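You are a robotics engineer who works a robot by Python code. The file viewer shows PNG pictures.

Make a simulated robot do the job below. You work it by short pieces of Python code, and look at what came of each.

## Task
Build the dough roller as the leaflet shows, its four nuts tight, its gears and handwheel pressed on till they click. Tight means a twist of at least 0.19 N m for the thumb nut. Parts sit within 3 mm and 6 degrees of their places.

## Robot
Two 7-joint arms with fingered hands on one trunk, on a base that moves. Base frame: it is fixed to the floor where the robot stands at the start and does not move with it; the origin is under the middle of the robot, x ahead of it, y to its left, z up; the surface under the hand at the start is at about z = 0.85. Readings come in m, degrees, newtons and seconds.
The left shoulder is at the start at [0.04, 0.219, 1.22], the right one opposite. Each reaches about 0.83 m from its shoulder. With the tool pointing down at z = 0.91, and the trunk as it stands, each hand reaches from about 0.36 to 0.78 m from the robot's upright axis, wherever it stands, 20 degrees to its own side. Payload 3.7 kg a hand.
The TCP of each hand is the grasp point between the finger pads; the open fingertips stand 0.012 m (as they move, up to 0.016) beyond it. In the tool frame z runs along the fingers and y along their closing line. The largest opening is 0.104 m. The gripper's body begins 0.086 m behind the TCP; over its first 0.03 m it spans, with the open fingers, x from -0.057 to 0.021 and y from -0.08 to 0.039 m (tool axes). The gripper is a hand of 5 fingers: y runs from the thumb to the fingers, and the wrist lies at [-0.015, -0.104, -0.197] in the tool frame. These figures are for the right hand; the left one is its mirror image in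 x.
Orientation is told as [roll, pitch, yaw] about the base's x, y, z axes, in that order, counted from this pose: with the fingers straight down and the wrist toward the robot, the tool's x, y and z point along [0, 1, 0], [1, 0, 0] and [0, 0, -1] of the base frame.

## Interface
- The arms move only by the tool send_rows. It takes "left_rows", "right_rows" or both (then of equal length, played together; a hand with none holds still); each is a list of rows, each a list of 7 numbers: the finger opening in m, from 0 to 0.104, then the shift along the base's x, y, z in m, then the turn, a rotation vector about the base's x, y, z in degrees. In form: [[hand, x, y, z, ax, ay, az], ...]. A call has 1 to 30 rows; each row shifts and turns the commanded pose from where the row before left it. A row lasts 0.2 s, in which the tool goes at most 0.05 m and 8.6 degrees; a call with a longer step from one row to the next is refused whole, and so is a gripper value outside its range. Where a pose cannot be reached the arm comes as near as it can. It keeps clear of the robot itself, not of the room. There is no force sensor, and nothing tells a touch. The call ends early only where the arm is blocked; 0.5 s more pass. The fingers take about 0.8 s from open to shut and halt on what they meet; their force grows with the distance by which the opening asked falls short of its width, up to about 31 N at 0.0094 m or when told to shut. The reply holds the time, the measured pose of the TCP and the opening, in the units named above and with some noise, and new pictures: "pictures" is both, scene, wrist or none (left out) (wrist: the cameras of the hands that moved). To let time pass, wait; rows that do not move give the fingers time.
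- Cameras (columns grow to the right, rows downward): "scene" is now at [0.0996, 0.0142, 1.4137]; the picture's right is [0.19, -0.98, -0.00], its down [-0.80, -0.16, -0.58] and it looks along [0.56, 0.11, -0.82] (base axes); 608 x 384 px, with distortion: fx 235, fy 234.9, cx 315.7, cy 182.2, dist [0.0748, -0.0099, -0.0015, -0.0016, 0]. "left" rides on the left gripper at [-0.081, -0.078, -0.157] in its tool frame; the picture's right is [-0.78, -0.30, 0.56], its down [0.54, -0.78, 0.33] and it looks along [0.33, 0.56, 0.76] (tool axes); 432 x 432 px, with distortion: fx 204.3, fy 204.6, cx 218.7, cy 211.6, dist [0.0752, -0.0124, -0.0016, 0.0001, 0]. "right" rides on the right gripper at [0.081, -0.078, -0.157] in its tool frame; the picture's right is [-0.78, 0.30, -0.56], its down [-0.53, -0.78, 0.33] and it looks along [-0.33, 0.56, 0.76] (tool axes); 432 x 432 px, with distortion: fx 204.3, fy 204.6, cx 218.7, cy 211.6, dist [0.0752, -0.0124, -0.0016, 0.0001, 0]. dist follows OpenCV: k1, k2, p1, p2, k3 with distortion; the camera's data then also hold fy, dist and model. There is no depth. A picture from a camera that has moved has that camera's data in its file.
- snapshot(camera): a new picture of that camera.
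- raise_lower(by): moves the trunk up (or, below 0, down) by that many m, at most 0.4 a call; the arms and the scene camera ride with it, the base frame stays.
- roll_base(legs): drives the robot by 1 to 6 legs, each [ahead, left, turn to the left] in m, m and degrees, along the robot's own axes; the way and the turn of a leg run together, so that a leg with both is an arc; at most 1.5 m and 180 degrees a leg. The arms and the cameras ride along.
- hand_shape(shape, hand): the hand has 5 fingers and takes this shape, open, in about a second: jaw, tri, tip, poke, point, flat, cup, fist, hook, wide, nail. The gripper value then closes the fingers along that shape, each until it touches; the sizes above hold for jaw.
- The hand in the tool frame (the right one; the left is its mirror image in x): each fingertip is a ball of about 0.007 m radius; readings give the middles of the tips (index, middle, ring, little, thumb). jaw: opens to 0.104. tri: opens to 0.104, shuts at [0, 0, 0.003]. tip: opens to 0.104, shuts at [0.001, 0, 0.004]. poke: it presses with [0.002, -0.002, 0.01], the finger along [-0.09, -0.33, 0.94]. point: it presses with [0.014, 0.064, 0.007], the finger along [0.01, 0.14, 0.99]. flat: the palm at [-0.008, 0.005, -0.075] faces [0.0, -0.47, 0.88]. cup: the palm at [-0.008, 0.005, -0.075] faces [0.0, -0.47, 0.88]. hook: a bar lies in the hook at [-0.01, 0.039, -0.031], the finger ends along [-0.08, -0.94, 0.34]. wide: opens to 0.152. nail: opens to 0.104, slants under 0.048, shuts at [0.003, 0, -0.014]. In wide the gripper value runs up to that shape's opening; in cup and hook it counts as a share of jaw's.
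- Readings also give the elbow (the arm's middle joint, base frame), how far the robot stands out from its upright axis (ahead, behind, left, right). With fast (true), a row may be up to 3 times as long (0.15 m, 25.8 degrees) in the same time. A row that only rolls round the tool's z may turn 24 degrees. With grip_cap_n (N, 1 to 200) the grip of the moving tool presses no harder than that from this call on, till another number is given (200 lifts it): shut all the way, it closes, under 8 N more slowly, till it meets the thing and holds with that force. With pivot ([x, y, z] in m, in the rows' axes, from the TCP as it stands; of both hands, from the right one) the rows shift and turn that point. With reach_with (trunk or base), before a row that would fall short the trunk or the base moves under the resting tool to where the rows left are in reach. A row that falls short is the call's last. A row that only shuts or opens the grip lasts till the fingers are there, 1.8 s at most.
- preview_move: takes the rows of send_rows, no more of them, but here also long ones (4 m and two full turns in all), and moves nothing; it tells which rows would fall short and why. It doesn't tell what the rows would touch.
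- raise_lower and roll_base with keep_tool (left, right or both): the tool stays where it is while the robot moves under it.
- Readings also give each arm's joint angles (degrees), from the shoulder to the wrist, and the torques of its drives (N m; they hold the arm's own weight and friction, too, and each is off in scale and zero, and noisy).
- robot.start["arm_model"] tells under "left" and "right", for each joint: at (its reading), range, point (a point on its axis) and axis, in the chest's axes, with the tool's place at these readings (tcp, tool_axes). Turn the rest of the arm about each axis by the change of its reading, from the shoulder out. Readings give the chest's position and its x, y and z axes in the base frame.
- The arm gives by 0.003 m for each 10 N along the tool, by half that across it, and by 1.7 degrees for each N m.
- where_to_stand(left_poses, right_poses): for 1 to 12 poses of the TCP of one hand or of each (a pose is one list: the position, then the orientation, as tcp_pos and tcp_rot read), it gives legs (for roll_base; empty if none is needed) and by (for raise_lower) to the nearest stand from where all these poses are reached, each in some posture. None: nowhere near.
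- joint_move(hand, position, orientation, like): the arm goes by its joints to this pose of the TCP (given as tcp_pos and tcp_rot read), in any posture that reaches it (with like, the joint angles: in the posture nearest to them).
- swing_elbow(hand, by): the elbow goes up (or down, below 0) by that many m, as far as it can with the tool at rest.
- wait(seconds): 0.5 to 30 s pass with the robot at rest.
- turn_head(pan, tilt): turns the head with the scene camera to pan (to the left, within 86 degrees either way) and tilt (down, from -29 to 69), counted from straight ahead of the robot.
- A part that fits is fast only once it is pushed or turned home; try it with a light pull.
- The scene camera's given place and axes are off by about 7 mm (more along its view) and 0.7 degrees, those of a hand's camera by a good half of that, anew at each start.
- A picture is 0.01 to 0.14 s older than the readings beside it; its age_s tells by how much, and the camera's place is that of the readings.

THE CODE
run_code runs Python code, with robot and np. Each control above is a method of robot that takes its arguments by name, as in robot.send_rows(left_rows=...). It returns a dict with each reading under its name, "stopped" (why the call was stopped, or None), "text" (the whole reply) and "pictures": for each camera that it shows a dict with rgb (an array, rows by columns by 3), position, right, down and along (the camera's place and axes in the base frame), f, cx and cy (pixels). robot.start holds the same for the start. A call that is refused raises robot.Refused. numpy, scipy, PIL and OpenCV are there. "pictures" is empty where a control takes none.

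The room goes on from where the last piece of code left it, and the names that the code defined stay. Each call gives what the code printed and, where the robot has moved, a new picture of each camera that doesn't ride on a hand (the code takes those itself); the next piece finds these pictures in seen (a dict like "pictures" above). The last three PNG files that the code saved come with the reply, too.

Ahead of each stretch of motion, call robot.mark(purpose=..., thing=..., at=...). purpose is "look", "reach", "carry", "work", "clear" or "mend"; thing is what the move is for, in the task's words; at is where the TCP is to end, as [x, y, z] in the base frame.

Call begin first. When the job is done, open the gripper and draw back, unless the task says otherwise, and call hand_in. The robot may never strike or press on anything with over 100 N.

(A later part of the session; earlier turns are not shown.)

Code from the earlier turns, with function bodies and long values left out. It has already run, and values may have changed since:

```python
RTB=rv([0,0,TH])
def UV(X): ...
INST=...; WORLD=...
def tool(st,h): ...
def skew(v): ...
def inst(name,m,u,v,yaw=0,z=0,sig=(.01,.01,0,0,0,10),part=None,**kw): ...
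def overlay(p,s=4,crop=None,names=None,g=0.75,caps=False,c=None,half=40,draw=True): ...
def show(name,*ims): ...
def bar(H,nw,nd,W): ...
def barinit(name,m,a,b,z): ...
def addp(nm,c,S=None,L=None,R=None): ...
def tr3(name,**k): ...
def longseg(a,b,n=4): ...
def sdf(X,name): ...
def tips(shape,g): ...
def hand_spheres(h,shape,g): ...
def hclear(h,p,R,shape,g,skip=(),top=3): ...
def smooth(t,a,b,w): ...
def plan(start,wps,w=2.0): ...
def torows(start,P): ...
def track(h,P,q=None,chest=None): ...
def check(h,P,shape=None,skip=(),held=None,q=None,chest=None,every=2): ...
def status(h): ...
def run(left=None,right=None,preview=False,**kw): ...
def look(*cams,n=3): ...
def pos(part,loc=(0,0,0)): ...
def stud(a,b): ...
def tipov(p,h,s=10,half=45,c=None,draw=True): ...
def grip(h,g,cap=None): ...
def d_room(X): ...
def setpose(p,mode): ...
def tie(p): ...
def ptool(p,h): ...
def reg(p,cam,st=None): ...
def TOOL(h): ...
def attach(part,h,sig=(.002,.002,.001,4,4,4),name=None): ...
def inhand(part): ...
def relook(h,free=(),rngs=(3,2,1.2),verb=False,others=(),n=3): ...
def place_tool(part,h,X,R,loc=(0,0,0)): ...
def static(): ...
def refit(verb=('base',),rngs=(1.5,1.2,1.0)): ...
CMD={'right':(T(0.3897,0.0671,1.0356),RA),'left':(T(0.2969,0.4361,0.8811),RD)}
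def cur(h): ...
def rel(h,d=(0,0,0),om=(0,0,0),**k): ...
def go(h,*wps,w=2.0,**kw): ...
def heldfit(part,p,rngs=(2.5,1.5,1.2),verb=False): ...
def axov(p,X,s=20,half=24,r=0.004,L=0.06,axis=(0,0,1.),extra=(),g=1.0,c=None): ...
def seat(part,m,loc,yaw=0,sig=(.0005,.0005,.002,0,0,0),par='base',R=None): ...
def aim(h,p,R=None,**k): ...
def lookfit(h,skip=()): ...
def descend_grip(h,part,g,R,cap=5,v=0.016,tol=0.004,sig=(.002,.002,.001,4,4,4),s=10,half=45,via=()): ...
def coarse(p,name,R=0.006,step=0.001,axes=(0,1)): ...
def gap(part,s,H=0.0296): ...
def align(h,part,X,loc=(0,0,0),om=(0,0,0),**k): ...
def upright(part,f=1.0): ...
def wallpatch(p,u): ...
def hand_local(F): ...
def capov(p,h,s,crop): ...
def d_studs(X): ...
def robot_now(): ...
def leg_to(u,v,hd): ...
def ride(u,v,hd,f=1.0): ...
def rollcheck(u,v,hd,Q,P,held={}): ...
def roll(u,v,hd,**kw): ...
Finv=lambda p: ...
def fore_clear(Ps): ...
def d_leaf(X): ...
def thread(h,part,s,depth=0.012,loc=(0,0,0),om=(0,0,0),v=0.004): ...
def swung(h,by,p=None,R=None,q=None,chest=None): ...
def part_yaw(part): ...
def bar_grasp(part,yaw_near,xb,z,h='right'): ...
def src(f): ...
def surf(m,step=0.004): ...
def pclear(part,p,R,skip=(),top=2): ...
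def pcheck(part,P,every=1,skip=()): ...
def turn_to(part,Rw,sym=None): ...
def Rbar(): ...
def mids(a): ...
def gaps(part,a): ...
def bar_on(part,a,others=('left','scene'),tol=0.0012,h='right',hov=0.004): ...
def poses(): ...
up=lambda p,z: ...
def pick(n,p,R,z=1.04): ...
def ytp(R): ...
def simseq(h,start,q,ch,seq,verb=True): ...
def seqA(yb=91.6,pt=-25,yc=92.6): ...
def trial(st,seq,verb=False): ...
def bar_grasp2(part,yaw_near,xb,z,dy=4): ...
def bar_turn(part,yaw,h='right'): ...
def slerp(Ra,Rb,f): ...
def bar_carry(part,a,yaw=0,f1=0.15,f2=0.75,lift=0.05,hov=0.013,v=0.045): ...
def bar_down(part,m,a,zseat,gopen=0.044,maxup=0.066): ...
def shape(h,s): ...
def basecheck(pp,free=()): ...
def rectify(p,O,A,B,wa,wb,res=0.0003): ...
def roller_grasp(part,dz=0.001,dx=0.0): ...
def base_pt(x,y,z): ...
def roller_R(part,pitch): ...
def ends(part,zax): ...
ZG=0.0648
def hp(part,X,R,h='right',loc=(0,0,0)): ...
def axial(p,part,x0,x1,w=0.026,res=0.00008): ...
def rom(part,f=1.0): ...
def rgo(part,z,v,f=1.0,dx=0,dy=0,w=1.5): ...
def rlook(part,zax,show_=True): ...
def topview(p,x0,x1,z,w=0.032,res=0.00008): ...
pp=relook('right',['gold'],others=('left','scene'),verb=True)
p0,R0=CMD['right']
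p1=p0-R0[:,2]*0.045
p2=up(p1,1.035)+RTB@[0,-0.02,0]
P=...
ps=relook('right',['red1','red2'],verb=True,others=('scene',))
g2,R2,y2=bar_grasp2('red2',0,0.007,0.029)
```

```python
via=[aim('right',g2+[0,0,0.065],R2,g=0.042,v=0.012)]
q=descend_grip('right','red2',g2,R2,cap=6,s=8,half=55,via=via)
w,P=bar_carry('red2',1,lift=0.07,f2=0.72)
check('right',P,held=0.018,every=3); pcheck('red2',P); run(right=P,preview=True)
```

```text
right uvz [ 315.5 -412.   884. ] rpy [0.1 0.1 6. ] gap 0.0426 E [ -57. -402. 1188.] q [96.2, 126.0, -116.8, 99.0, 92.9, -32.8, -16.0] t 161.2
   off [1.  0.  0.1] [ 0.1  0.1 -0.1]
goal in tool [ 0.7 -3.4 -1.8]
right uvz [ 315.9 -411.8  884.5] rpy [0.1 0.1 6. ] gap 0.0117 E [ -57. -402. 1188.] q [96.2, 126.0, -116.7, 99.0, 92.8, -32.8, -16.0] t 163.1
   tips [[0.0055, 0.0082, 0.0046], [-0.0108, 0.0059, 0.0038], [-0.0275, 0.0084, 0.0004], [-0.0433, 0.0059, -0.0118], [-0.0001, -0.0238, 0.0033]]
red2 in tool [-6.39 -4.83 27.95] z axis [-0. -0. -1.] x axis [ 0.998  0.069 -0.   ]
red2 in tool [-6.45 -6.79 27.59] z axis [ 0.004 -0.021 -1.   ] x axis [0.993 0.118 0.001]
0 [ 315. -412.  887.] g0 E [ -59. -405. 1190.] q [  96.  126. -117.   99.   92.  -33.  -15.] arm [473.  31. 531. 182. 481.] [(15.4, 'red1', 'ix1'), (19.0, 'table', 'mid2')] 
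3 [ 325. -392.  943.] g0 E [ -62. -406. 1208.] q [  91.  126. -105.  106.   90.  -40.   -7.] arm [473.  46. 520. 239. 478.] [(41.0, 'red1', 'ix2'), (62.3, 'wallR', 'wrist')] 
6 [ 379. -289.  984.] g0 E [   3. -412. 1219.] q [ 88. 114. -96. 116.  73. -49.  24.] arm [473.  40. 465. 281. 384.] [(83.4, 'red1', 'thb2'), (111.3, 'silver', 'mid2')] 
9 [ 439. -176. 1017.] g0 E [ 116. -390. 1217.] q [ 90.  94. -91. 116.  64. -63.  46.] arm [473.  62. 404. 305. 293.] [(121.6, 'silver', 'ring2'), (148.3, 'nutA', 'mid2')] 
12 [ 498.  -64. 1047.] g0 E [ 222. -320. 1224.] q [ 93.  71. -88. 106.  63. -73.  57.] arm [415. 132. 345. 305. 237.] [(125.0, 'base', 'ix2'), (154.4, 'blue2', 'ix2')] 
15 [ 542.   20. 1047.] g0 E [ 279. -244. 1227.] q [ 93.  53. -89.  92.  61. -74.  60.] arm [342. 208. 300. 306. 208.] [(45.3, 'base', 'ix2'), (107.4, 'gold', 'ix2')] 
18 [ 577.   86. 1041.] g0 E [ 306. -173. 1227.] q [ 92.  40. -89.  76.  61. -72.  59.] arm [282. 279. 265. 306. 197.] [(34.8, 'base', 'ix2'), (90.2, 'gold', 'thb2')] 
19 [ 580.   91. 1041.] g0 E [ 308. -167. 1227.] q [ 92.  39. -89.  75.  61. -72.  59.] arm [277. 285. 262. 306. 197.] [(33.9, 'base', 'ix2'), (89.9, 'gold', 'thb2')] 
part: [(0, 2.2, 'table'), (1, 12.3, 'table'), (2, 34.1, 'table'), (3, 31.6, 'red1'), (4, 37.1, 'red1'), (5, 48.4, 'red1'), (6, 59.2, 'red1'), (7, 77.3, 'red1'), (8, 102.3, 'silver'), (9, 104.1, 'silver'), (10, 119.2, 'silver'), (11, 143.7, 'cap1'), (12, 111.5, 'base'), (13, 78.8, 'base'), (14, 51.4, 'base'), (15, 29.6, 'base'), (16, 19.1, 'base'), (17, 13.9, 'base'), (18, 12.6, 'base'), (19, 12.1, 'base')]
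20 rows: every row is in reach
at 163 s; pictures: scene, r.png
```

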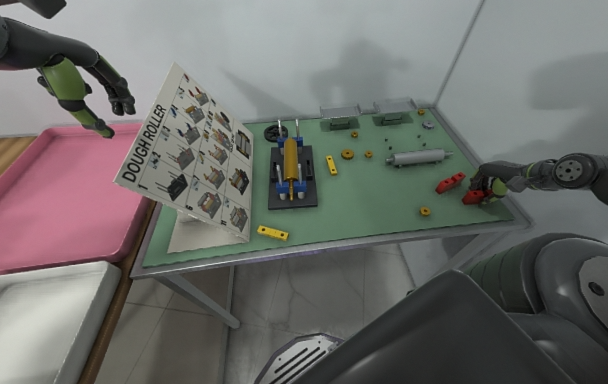

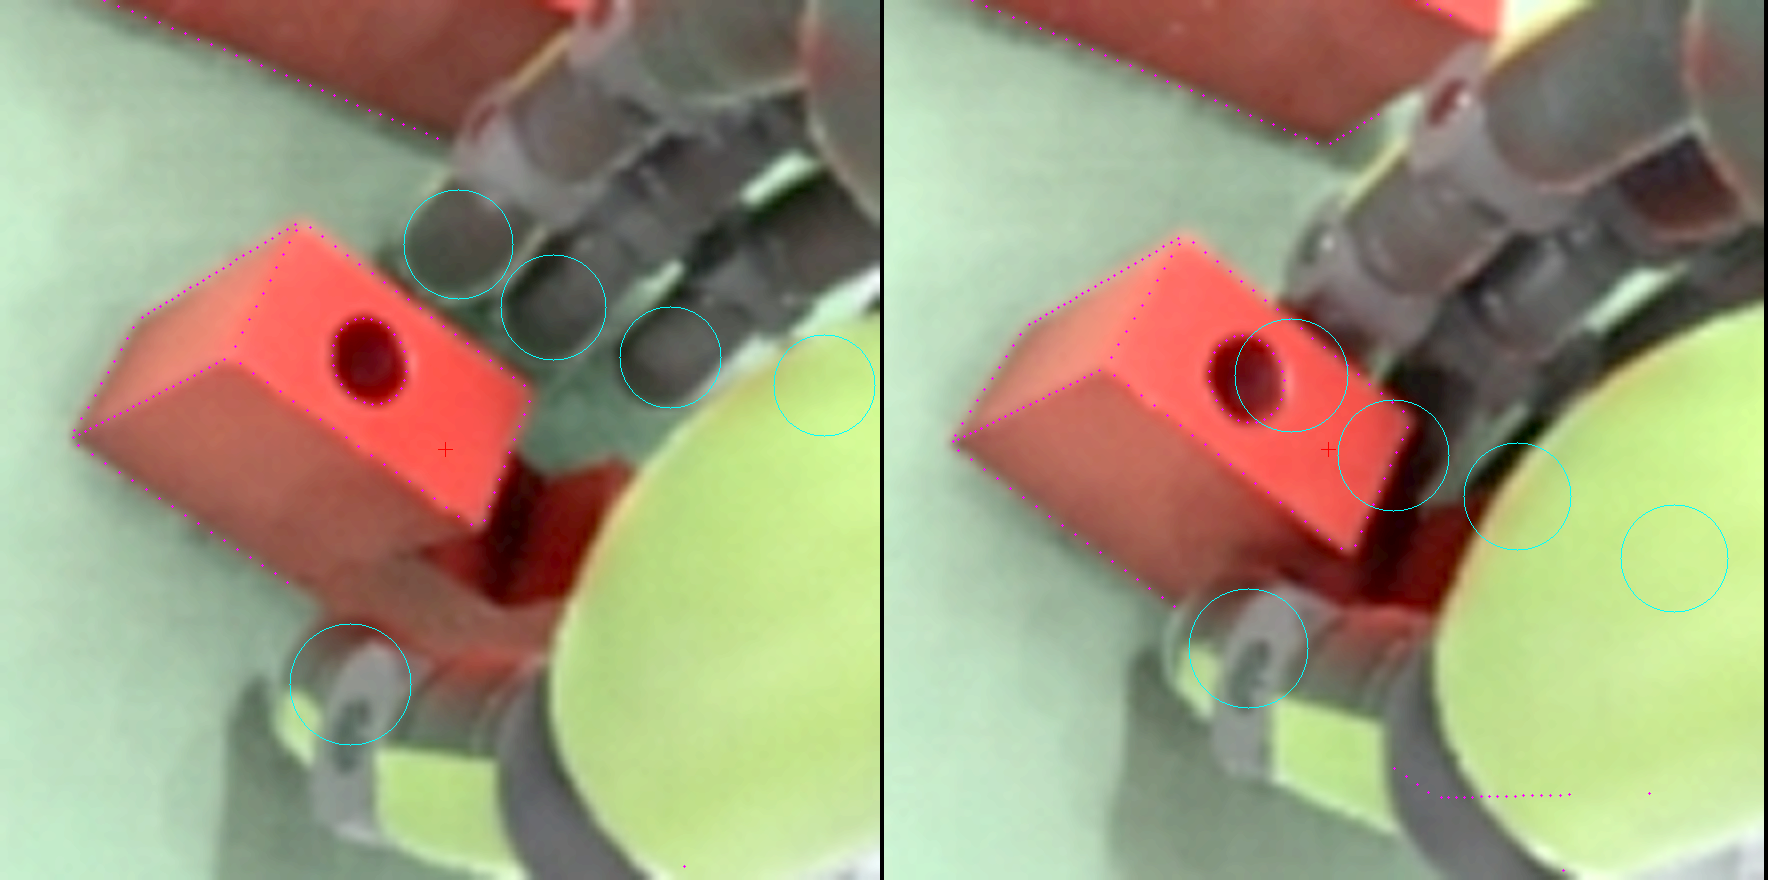

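```python
robot.mark(purpose='carry',thing='red block',at=[float(x) for x in w['p']+[0,0,-0.086]])
run(right=P)
pp=relook('right',others=('left','scene'))
INST[WORLD['red2']]['sig'][:3]=[.002,.004,.001]
heldfit('red2',pp,(4,3,2,1.2),verb=True); gaps('red2',1)
show('r.png',overlay(pp[0],8,c=mids(1)+[0,0,0.02],half=55),overlay(pp[1],10,c=mids(1),half=44))
```

```text
right uvz [ 581.7   92.6 1040.2] rpy [0.2 1.3 3.4] gap 0.0083 E [ 309. -170. 1231.] q [93.9, 39.5, -91.5, 76.3, 62.3, -71.7, 59.8] t 167.9
   off [ 1.9  1.7 -0.5] [-0.1  0.1  0.3]
red2_h38 uvz [ 574.9   85.9 1012.7] rpy [ 0.6 -1.4 86.3] sd [0.23 0.25 0.35] [0.3 0.3 0.3] n 215 mad 0.17
red2 in tool [-5.8  -6.44 27.78] z axis [-0.023 -0.015 -1.   ] x axis [ 0.992  0.123 -0.025]
holes - studs [array([ 0.52,  1.96, 12.22]), array([ 0.51,  1.97, 10.98])] turn needed [-1.41 -0.54  0.01]
at 168 s; pictures: scene, r.png
```

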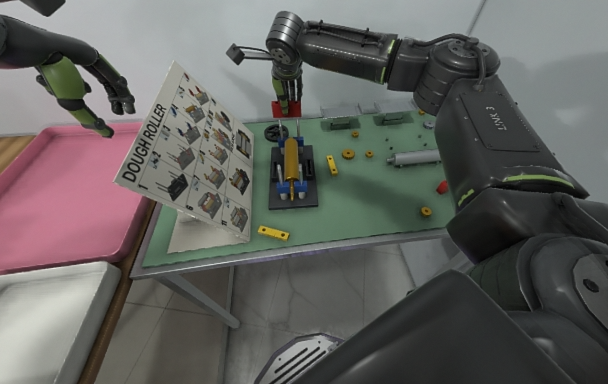

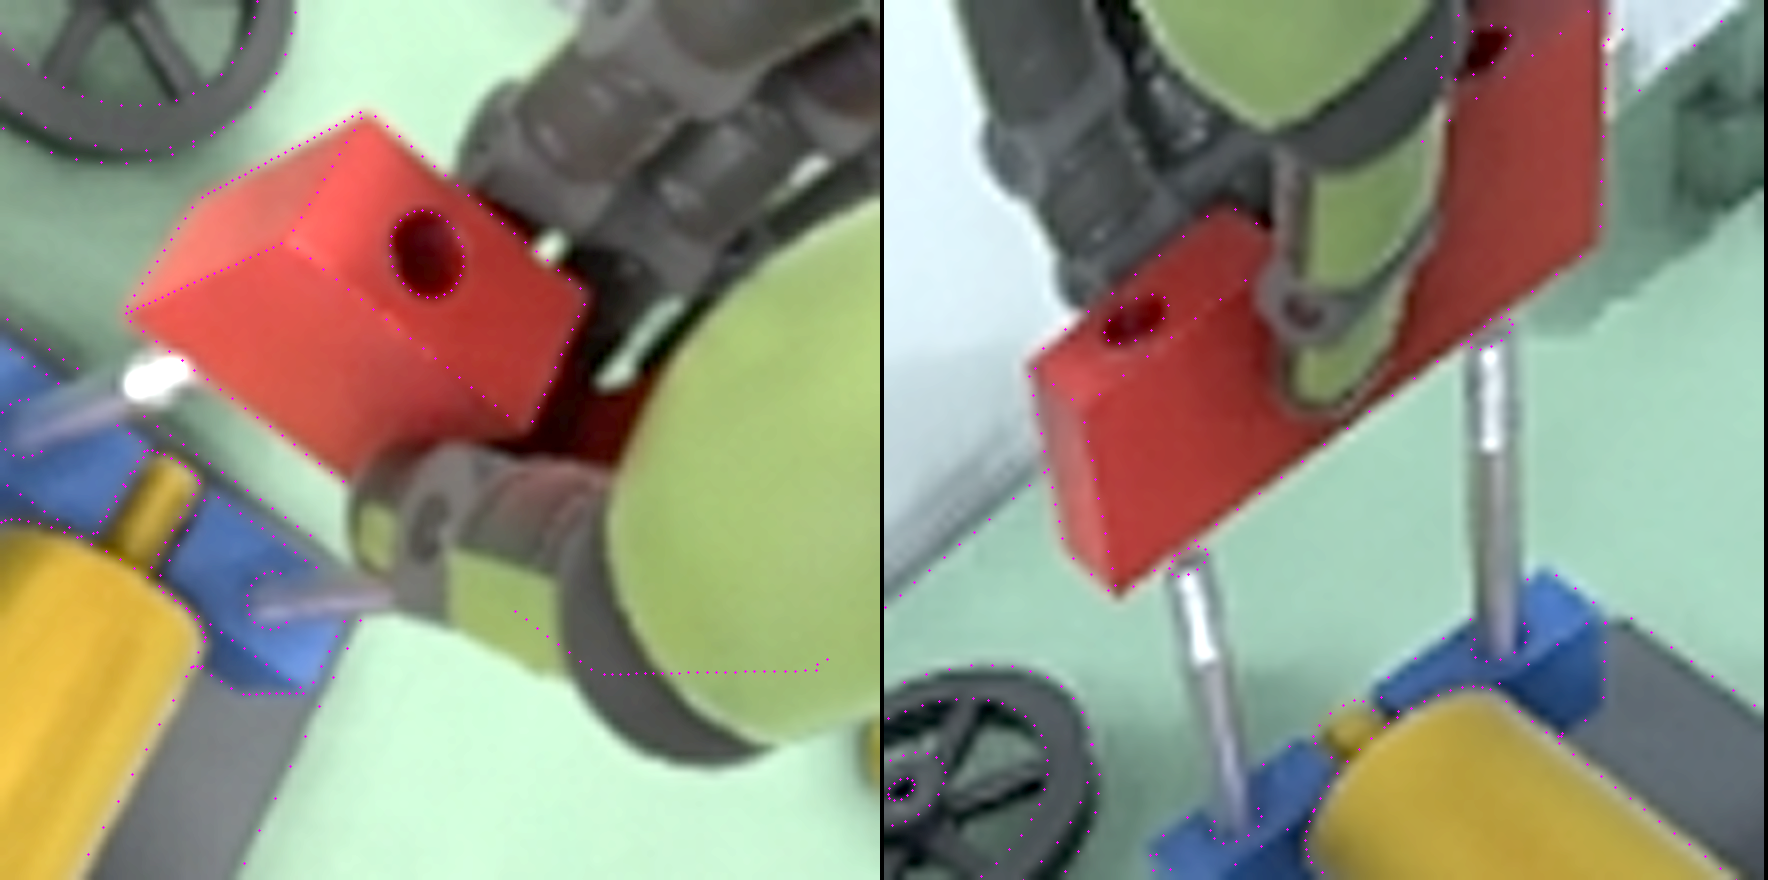

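```python
p,ok=bar_on('red2',1); print(ok); gaps('red2',1)
if ok: bar_down('red2','red',1,0.0715,gopen=0.05)
else: show('r.png',overlay(p,8,c=mids(1),half=55),overlay(look('left'),10,c=mids(1),half=44))
```

```text
right uvz [ 581.4   90.1 1033.6] rpy [-0.4  0.9  3.3] gap 0.0093 E [ 307. -170. 1229.] q [93.2, 39.7, -91.8, 76.9, 61.2, -71.3, 60.3] t 169.0
   off [2.2 0.9 0.6] [ 0.1 -0.   0.2]
red2 in tool [-6.07 -6.46 27.64] z axis [-0.025 -0.014 -1.   ] x axis [ 0.992  0.127 -0.027]
holes - studs [array([ 0.75, -0.36,  4.89]), array([ 0.58, -0.34,  4.06])] turn needed [-0.93 -0.18  0.18]
right uvz [ 581.5   89.7 1016.7] rpy [-0.4  0.9  3.3] gap 0.0094 E [ 311. -171. 1223.] q [91.4, 39.7, -92.1, 77.1, 59.8, -70.0, 61.4] t 170.3
   off [3.  0.1 0.1] [ 0.1 -0.  -0. ]
red2 in tool [-6.2  -6.42 27.74] z axis [-0.028 -0.008 -1.   ] x axis [ 0.992  0.125 -0.029]
slip [-0.1  0.   0.1] now [  0.2  -0.3 -12.2]
True
holes - studs [array([  0.27,  -0.35, -11.75]), array([  0.14,  -0.33, -12.74])] turn needed [-1.13 -0.61  0.13]
depth 0.07229949258499864 [(5.8, 'gold', 'thb2'), (10.3, 'base', 'thb0')]
right uvz [578.6  89.6 959.6] rpy [-1.   0.6  3.5] gap 0.0093 E [ 309. -168. 1200.] q [86.0, 39.1, -94.6, 76.6, 54.9, -64.8, 65.6] t 172.0
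   off [ 0.5 -0.7  3.1] [0.2 0.  0.1]
red2 in tool [-6.39 -5.93 27.57] z axis [-0.019 -0.018 -1.   ] x axis [ 0.993  0.119 -0.021]
holes - studs [array([ -0.97,  -0.45, -70.79]), array([ -0.75,  -0.46, -70.78])] turn needed [ 0.03  0.39 -0.24]
slip [-0.2  0.5 -0.2]
right uvz [577.4  90.5 958.8] rpy [-1.   0.6  3.5] gap 0.0498 E [ 309. -168. 1200.] q [86.0, 39.0, -94.6, 76.6, 54.9, -64.9, 65.7] t 173.4
   tips [[0.0067, 0.0335, 0.0043], [-0.0114, 0.032, 0.0038], [-0.028, 0.0326, -0.0001], [-0.0423, 0.0341, -0.0121], [0.0, -0.0325, 0.0029]]
red2_s39 uvz [574.   83.7 927.8] rpy [-0.3  0.  86.5] sd [0.34 0.23 0.6 ] [0.4 0.4 0.4] n 159 mad 0.15
[91.7226 -0.2887 71.0375] expected z 71.5
at 173 s; pictures: scene, r.png, l.png
```

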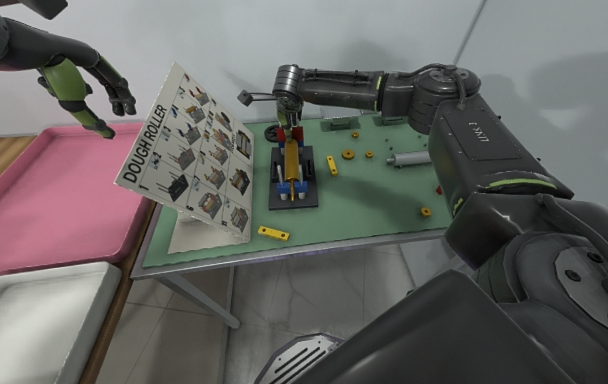

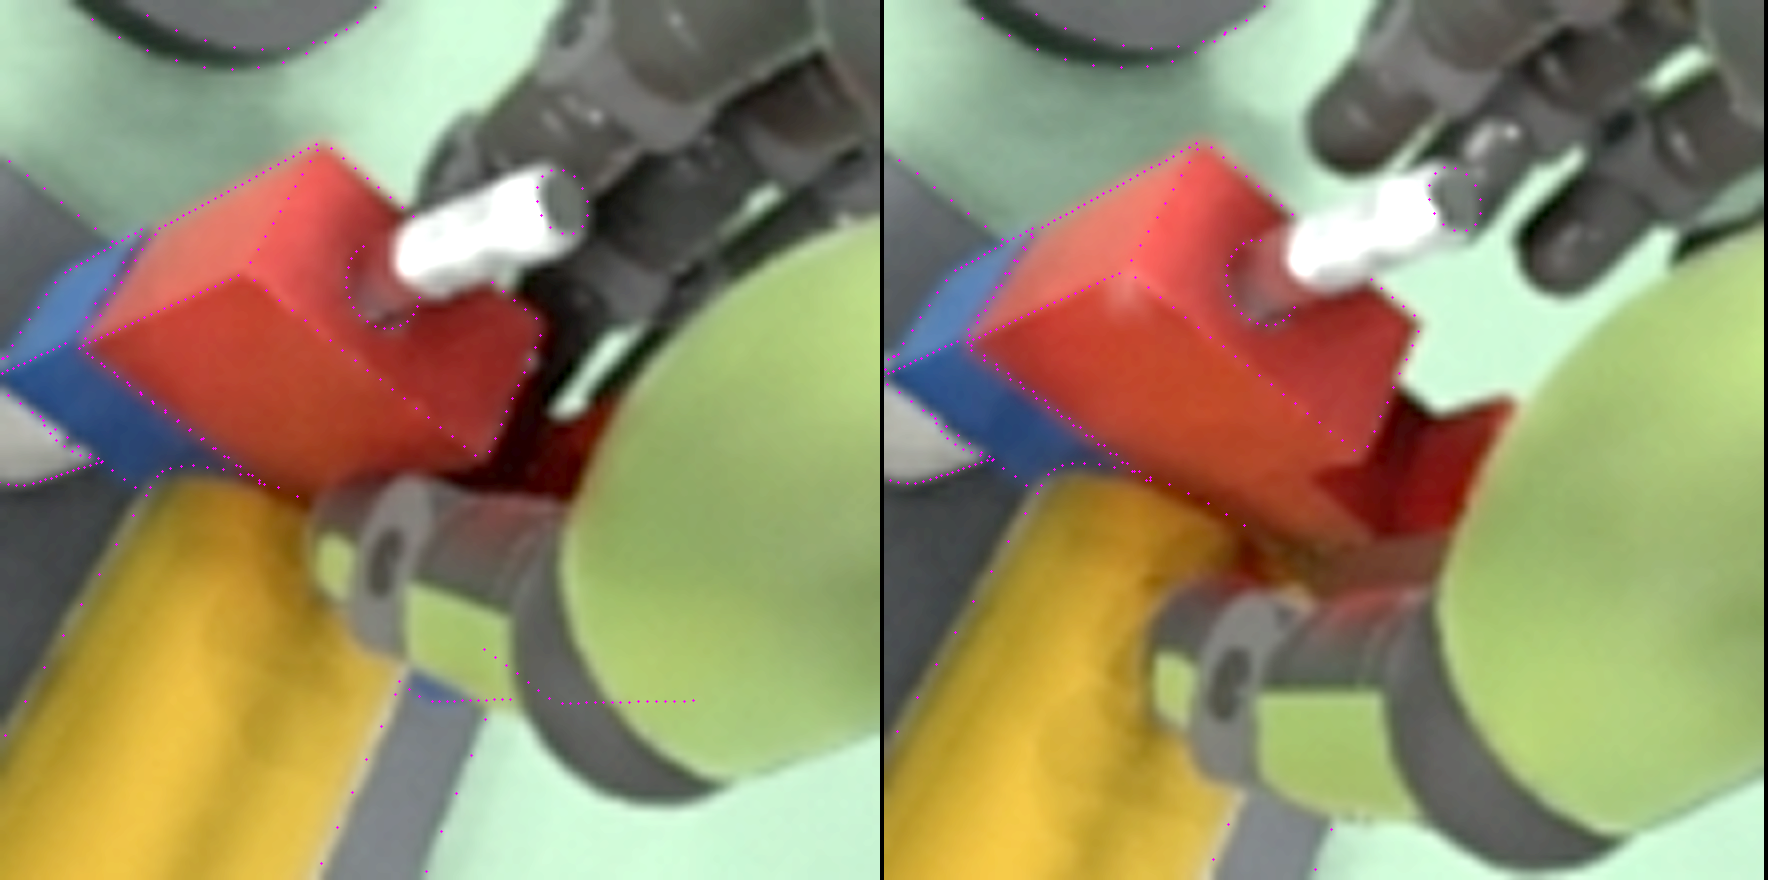

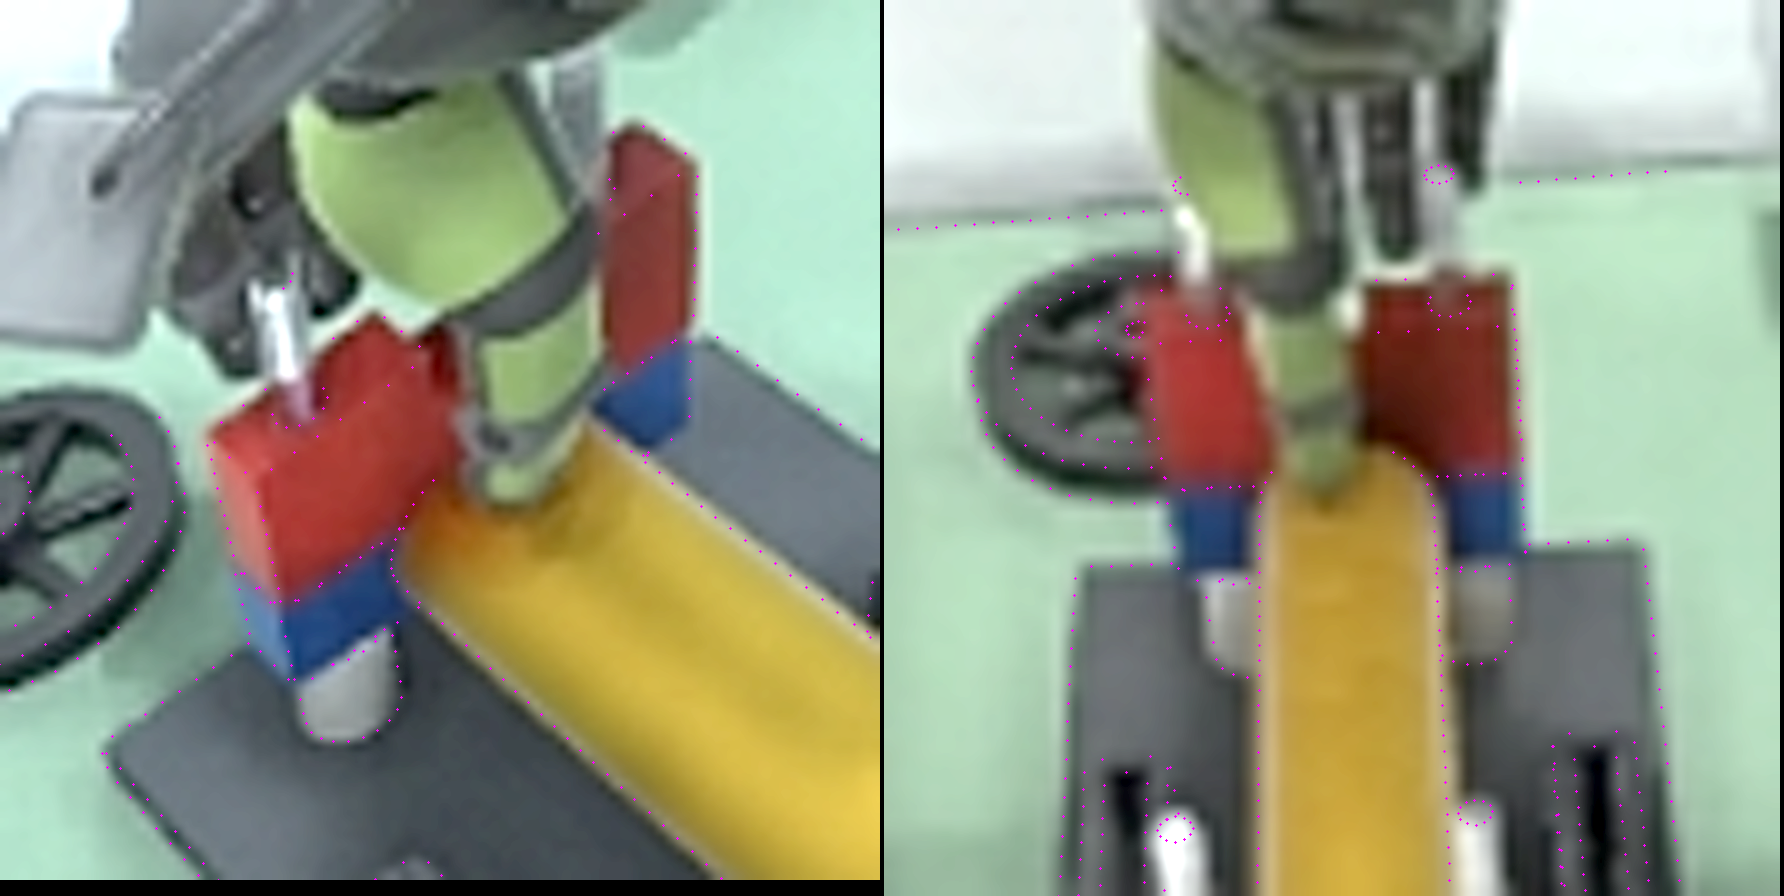

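```python
g2,R2,y2=bar_grasp2('red1',20,0.007,0.029); print(UV(g2)*1e3,y2,hclear('right',g2,R2,'jaw',0.05,top=4))
p0,R0=CMD['right']; p1=up(p0,1.035)
P=plan(cur('right'),[dict(p=p1,v=0.035),dict(p=up(0.12*p1+0.88*g2,0.99),R=R2,v=0.048),dict(p=g2+[0,0,0.065],v=0.035),dict(p=g2+[0,0,0.04],v=0.025)],w=2.5)
check('right',P,every=2)
mn=min(hclear('right',p,R,'jaw',g,top=1)[0][0] for p,R,g in P[1:]); print(mn)
if mn>6:
    robot.mark(purpose='reach',thing='second red block',at=[float(x) for x in g2])
    run(right=P)
    ps=relook('right',['red1'],verb=True,others=('scene',))
    g2,R2,y2=bar_grasp2('red1',20,0.007,0.029)
    show('r.png',tipov(ps[0],'right',7,60,c=g2))
```

```text
[ 364.9254 -356.6753  885.7664] 23.669166029831416 [(16.2, 'red1', 'ix2'), (18.0, 'table', 'mid2'), (49.9, 'silver', 'lit2'), (67.8, 'wallR', 'wrist')]
0 [578.  90. 963.] g50 E [ 310. -165. 1200.] q [ 86.  39. -95.  76.  55. -65.  65.] arm [234. 287. 266. 260. 126.] [(12.6, 'gold', 'thb2'), (13.3, 'red2', 'thb2')] 
2 [ 576.   86. 1013.] g50 E [ 309. -174. 1222.] q [ 91.  40. -93.  78.  59. -70.  62.] arm [264. 278. 269. 302. 170.] [(25.5, 'base', 'ix2'), (39.8, 'red2', 'ix2')] 
4 [ 548.   27. 1028.] g50 E [ 283. -240. 1227.] q [ 93.  53. -92.  91.  60. -70.  59.] arm [328. 212. 296. 306. 189.] [(23.0, 'base', 'ix2'), (48.6, 'red2', 'ix2')] 
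6 [ 507.  -59. 1018.] g50 E [ 223. -319. 1221.] q [ 92.  71. -93. 104.  63. -64.  50.] arm [404. 133. 335. 303. 216.] [(98.4, 'red2', 'ix2'), (99.6, 'base', 'ix2')] 
8 [ 466. -145. 1008.] g50 E [ 146. -375. 1218.] q [ 91.  88. -93. 111.  69. -56.  35.] arm [470.  77. 373. 301. 273.] [(128.6, 'nutA', 'mid2'), (128.6, 'silver', 'ring2')] 
10 [ 425. -231.  998.] g50 E [  67. -403. 1217.] q [ 90. 103. -94. 111.  81. -50.  12.] arm [470.  49. 411. 294. 349.] [(95.2, 'silver', 'mid2'), (124.5, 'red1', 'thb2')] 
12 [ 388. -308.  982.] g50 E [  11. -409. 1216.] q [ 90. 114. -97. 105.  96. -47. -14.] arm [470.  43. 445. 277. 421.] [(74.5, 'red1', 'thb2'), (93.4, 'silver', 'ring2')] 
14 [ 367. -352.  944.] g50 E [  -8. -409. 1209.] q [  92.  117. -105.   99.  104.  -43.  -28.] arm [470.  43. 465. 240. 454.] [(41.4, 'red1', 'thb2'), (73.0, 'wallR', 'wrist')] 
16 [ 365. -357.  926.] g50 E [  -6. -409. 1206.] q [  93.  117. -109.   98.  105.  -40.  -31.] arm [470.  43. 468. 221. 455.] [(26.8, 'red1', 'ix2'), (58.0, 'table', 'mid2')] 
17.4
right uvz [ 365.3 -358.2  927. ] rpy [ 0.2 -0.1 23.7] gap 0.0498 E [  -8. -410. 1204.] q [93.3, 116.8, -108.5, 97.6, 105.2, -41.1, -31.0] t 177.8
   off [ 0.3 -1.5  1.2] [0.2 0.  0. ]
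red1 uvz [ 366.8 -363.3  856.8] rpy [  0.   -0.  109.6] sd [0.18 0.16 0.  ] [0.  0.  0.3] n 141 mad 0.13
at 178 s; pictures: scene, r.png
```

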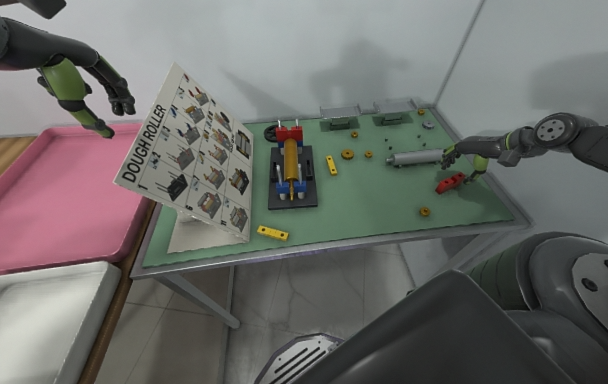

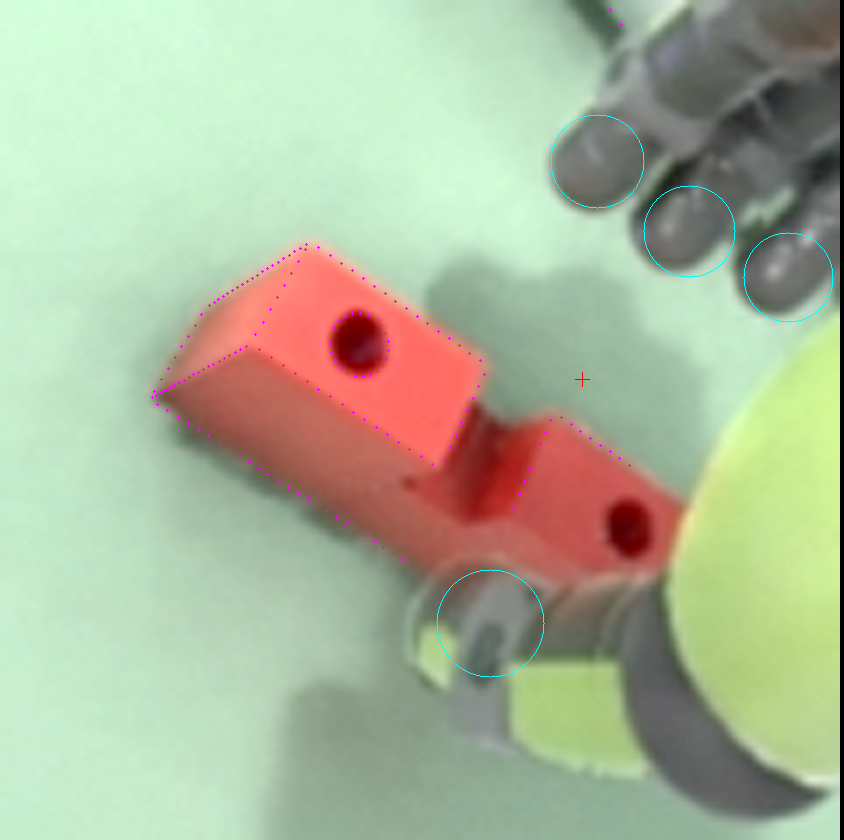

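```python
g2=g2-R2[:,1]*0.0015
q=descend_grip('right','red1',g2,R2,cap=6,s=8,half=55)
w,P=bar_carry('red1',-1,lift=0.06,f2=0.68)
check('right',P,held=0.018,every=3); pcheck('red1',P); run(right=P,preview=True)
```

```text
right uvz [ 361.9 -357.5  886.5] rpy [ 0.1  0.  23.7] gap 0.0498 E [   1. -406. 1192.] q [98.6, 115.8, -118.9, 95.2, 105.4, -36.0, -34.2] t 179.3
   off [-0.7 -1.3  1.6] [0.1 0.1 0.1]
goal in tool [0.3 0.5 0.9]
right uvz [ 362.9 -357.7  887.4] rpy [ 0.1  0.  23.7] gap 0.014 E [   1. -406. 1192.] q [98.5, 115.7, -119.1, 95.2, 105.3, -35.8, -34.1] t 181.2
   tips [[0.0057, 0.0149, 0.0039], [-0.0111, 0.0144, 0.0039], [-0.0286, 0.0119, 0.0012], [-0.0426, 0.0114, -0.0126], [0.0009, -0.0155, 0.0029]]
red1 in tool [-7.22  0.84 29.87] z axis [ 0.002 -0.002 -1.   ] x axis [0.997 0.074 0.001]
red1 in tool [-7.28  0.01 29.7 ] z axis [ 0.005 -0.045 -0.999] x axis [0.995 0.095 0.001]
0 [ 363. -356.  888.] g0 E [   0. -411. 1193.] q [  98.  115. -119.   95.  105.  -35.  -33.] arm [475.  41. 470. 183. 445.] [(19.9, 'table', 'mid2'), (58.0, 'silver', 'ring1')] 
3 [ 364. -333.  939.] g0 E [ -10. -412. 1206.] q [  93.  117. -107.  103.   97.  -41.  -20.] arm [475.  40. 469. 235. 435.] [(71.6, 'table', 'mid2'), (87.9, 'silver', 'ring2')] 
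6 [ 371. -222.  989.] g0 E [  25. -411. 1218.] q [ 90. 110. -97. 123.  72. -50.  24.] arm [475.  41. 466. 286. 344.] [(118.5, 'silver', 'ring2'), (120.7, 'table', 'mid2')] 
9 [ 378. -102. 1032.] g0 E [ 133. -383. 1221.] q [ 93.  90. -90. 132.  62. -73.  60.] arm [447.  69. 460. 313. 270.] [(155.8, 'base', 'ix2'), (164.2, 'table', 'mid2')] 
12 [ 385.   -0. 1051.] g0 E [ 233. -309. 1233.] q [ 95.  68. -89. 129.  61. -87.  80.] arm [362. 143. 454. 313. 231.] [(69.0, 'base', 'ix2'), (120.8, 'blue1', 'ix2')] 
15 [ 390.   82. 1044.] g0 E [ 286. -229. 1236.] q [ 94.  50. -90. 121.  59. -91.  90.] arm [286. 223. 440. 313. 208.] [(33.6, 'base', 'mid2'), (90.7, 'gold', 'ix2')] 
17 [ 391.  104. 1042.] g0 E [ 295. -208. 1236.] q [ 94.  46. -90. 118.  59. -92.  91.] arm [266. 244. 431. 313. 205.] [(33.0, 'base', 'ix2'), (88.3, 'gold', 'mid2')] 
part: [(0, 0.7, 'table'), (1, 10.0, 'table'), (2, 29.9, 'table'), (3, 52.5, 'table'), (4, 72.4, 'table'), (5, 87.3, 'table'), (6, 101.9, 'table'), (7, 116.6, 'table'), (8, 131.2, 'table'), (9, 135.4, 'base'), (10, 98.4, 'base'), (11, 66.8, 'base'), (12, 39.5, 'base'), (13, 18.5, 'base'), (14, 15.1, 'base'), (15, 13.0, 'base'), (16, 11.7, 'base'), (17, 11.2, 'base')]
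18 rows: every row is in reach
at 181 s; pictures: scene, r.png
```

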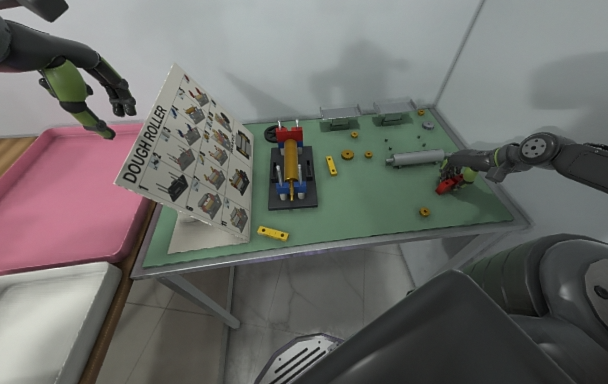

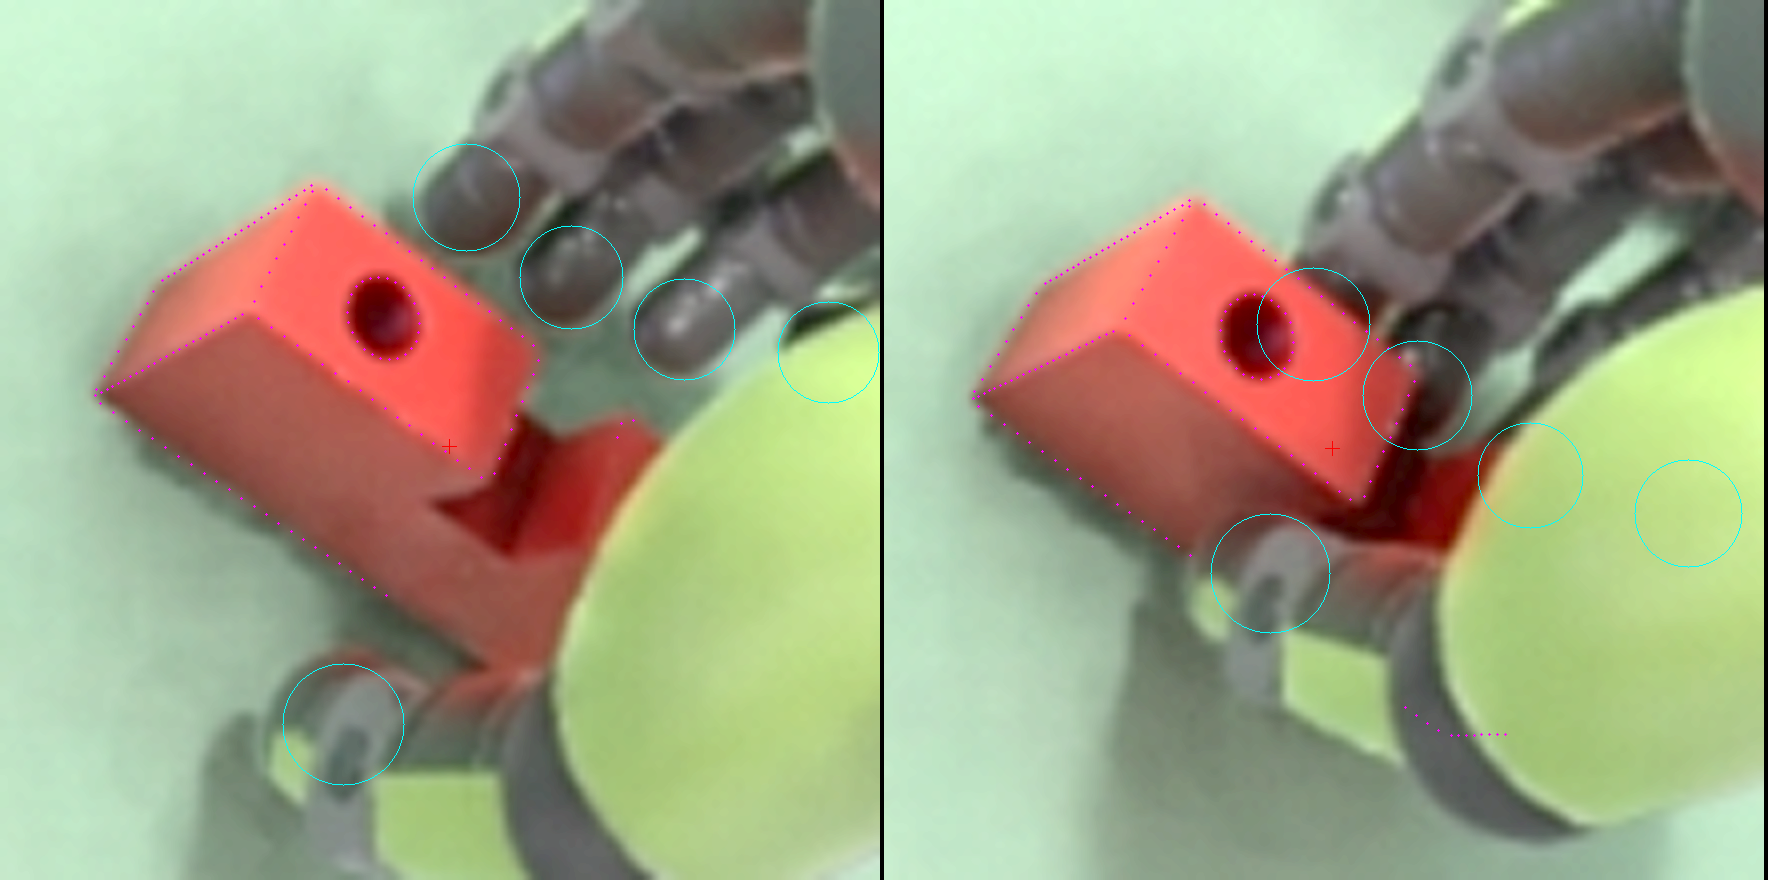

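```python
robot.mark(purpose='carry',thing='second red block',at=[float(x) for x in w['p']+[0,0,-0.086]])
run(right=P)
pp=relook('right',others=('left','scene'))
heldfit('red1',pp,(4,3,2,1.2),verb=True); gaps('red1',-1)
show('r.png',overlay(pp[0],8,c=mids(-1)+[0,0,0.02],half=55),overlay(pp[1],10,c=mids(-1),half=44))
```

```text
right uvz [ 392.7  105.3 1042.3] rpy [0.5 2.6 1.4] gap 0.0132 E [ 299. -211. 1231.] q [92.0, 47.1, -87.4, 119.5, 58.6, -93.5, 90.8] t 185.8
   off [1.4 1.4 0.2] [ 0.3  0.2 -0.1]
red1_h40 uvz [ 392.    97.5 1013.2] rpy [-0.2 -0.5 85.5] sd [0.25 0.32 0.46] [0.4 0.3 0.4] n 177 mad 0.16
red1 in tool [-6.35  0.61 29.09] z axis [-0.002 -0.05  -0.999] x axis [ 0.995  0.104 -0.007]
holes - studs [array([ 1.71,  1.7 , 12.36]), array([ 0.99,  1.75, 11.88])] turn needed [-0.51  0.21  0.79]
at 186 s; pictures: scene, r.png
```

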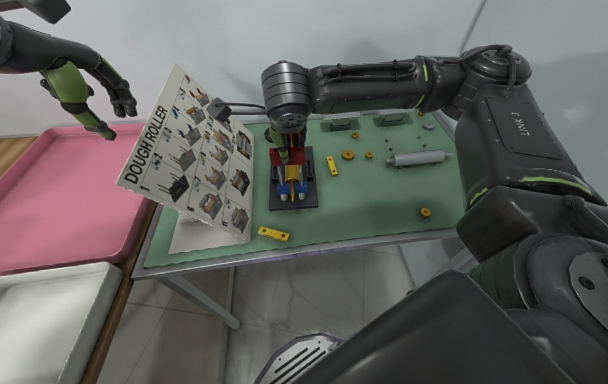

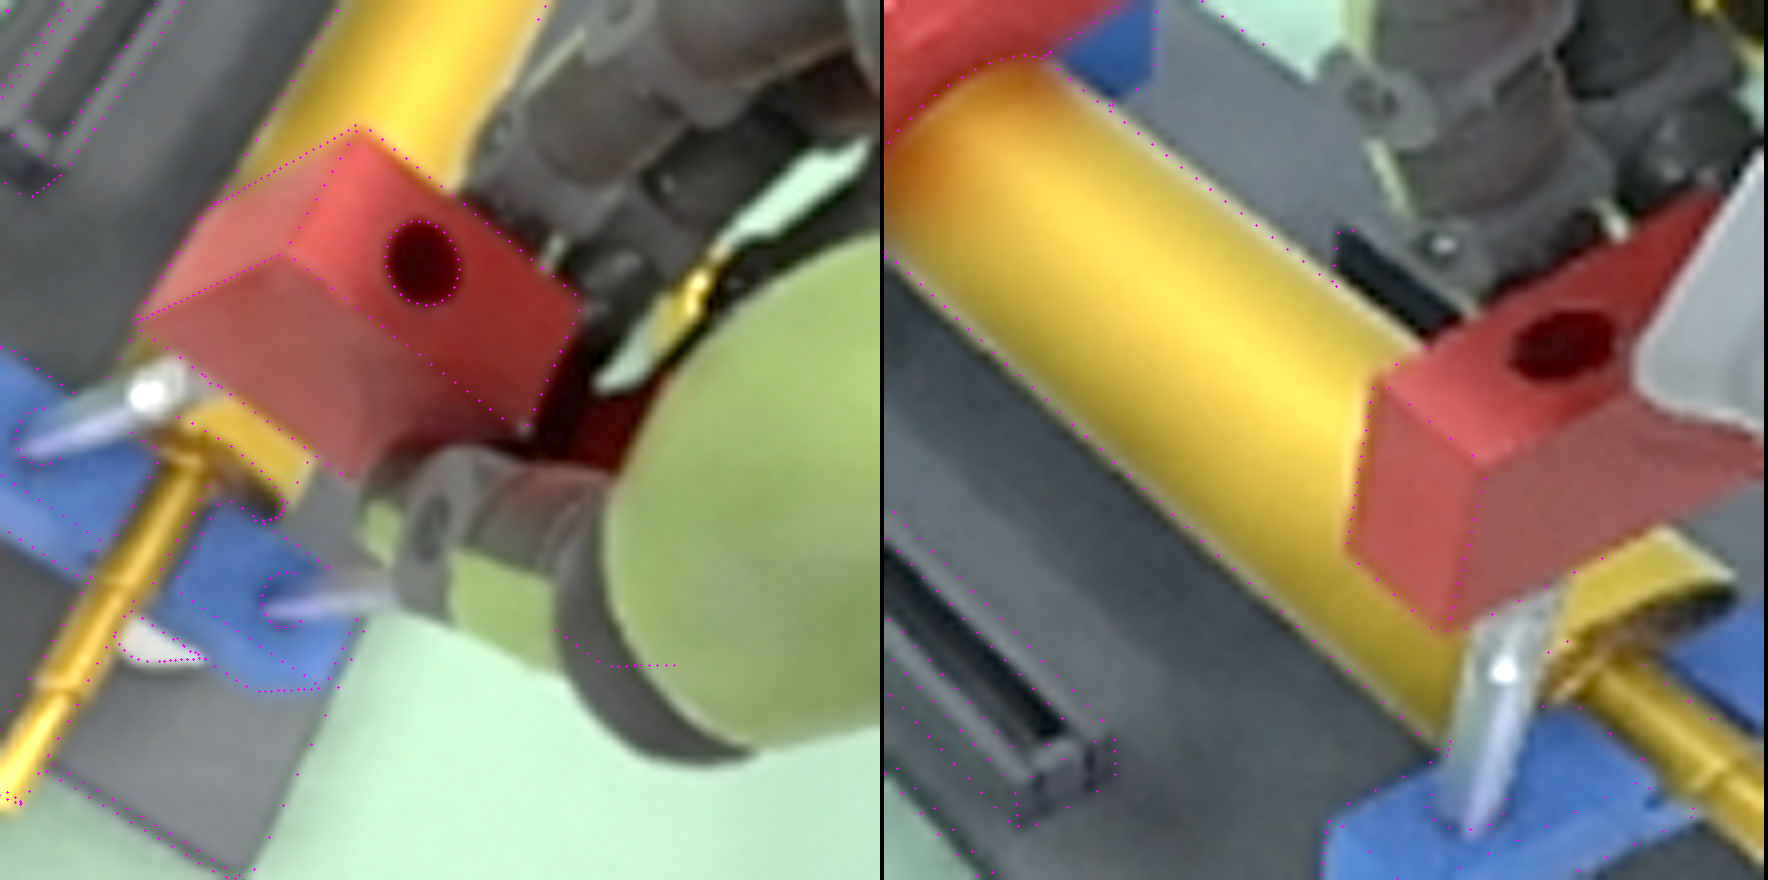

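```python
pshaft=pp[0]
p,ok=bar_on('red1',-1); print(ok); gaps('red1',-1)
if ok: bar_down('red1','red',-1,0.0712,gopen=0.05)
else: show('r.png',overlay(p,8,c=mids(-1),half=55),overlay(look('left'),10,c=mids(-1),half=44))
```

```text
right uvz [ 391.5  102.6 1035.4] rpy [0.  2.7 2. ] gap 0.0123 E [ 296. -210. 1227.] q [91.1, 47.2, -87.9, 119.8, 57.7, -93.1, 90.7] t 186.9
   off [1.6 0.3 1.5] [ 0.   0.2 -0.3]
red1 in tool [-6.44  0.3  29.59] z axis [-0.005 -0.044 -0.999] x axis [ 0.996  0.09  -0.009]
holes - studs [array([-1.1 , -0.31,  4.  ]), array([-0.59, -0.34,  3.82])] turn needed [-0.22 -0.29 -0.55]
right uvz [ 390.7  103.  1018.4] rpy [0.  2.8 2. ] gap 0.0115 E [ 296. -212. 1219.] q [89.1, 47.1, -88.9, 119.8, 55.4, -91.9, 91.5] t 188.6
   off [-0.   0.4  0.4] [0.  0.3 0.3]
red1 in tool [-6.45  0.04 29.49] z axis [-0.002 -0.044 -0.999] x axis [ 0.995  0.1   -0.006]
slip [-0.  -0.3 -0.1] now [ -0.4   1.2 -12.8]
True
holes - studs [array([ -0.38,   1.17, -12.83]), array([ -0.4 ,   1.17, -12.79])] turn needed [ 0.02 -0.32  0.02]
depth 0.07259949258499863 [(4.8, 'gold', 'mid2'), (9.0, 'base', 'ix2')]
right uvz [391.6 100.5 957.9] rpy [-0.1  2.5  1.5] gap 0.0114 E [ 292. -207. 1193.] q [83.6, 47.0, -93.9, 119.1, 47.2, -87.2, 95.2] t 190.2
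   off [ 0.6 -1.  -0.3] [-0.1  0.1 -0.3]
red1 in tool [-5.89  0.05 29.56] z axis [-0.005 -0.043 -0.999] x axis [ 0.993  0.114 -0.01 ]
holes - studs [array([  0.19,  -0.53, -71.81]), array([ -0.97,  -0.44, -71.95])] turn needed [-0.16  0.03  1.28]
slip [0.6 0.  0.1]
right uvz [392.4  99.8 960. ] rpy [-0.2  2.4  1.5] gap 0.0495 E [ 292. -210. 1192.] q [83.6, 47.0, -93.9, 119.1, 47.2, -87.3, 95.2] t 191.5
   tips [[0.0063, 0.0317, 0.0035], [-0.0115, 0.032, 0.0036], [-0.0275, 0.0336, 0.0009], [-0.0435, 0.035, -0.0127], [0.0, -0.0326, 0.0036]]
red1_s41 uvz [390.3  95.6 929.2] rpy [ 0.1 -0.  85.5] sd [0.3  0.23 0.65] [0.4 0.3 0.4] n 139 mad 0.13
[-92.358   -0.2659  72.404 ] expected z 71.2
at 191 s; pictures: scene, r.png, l.png
```

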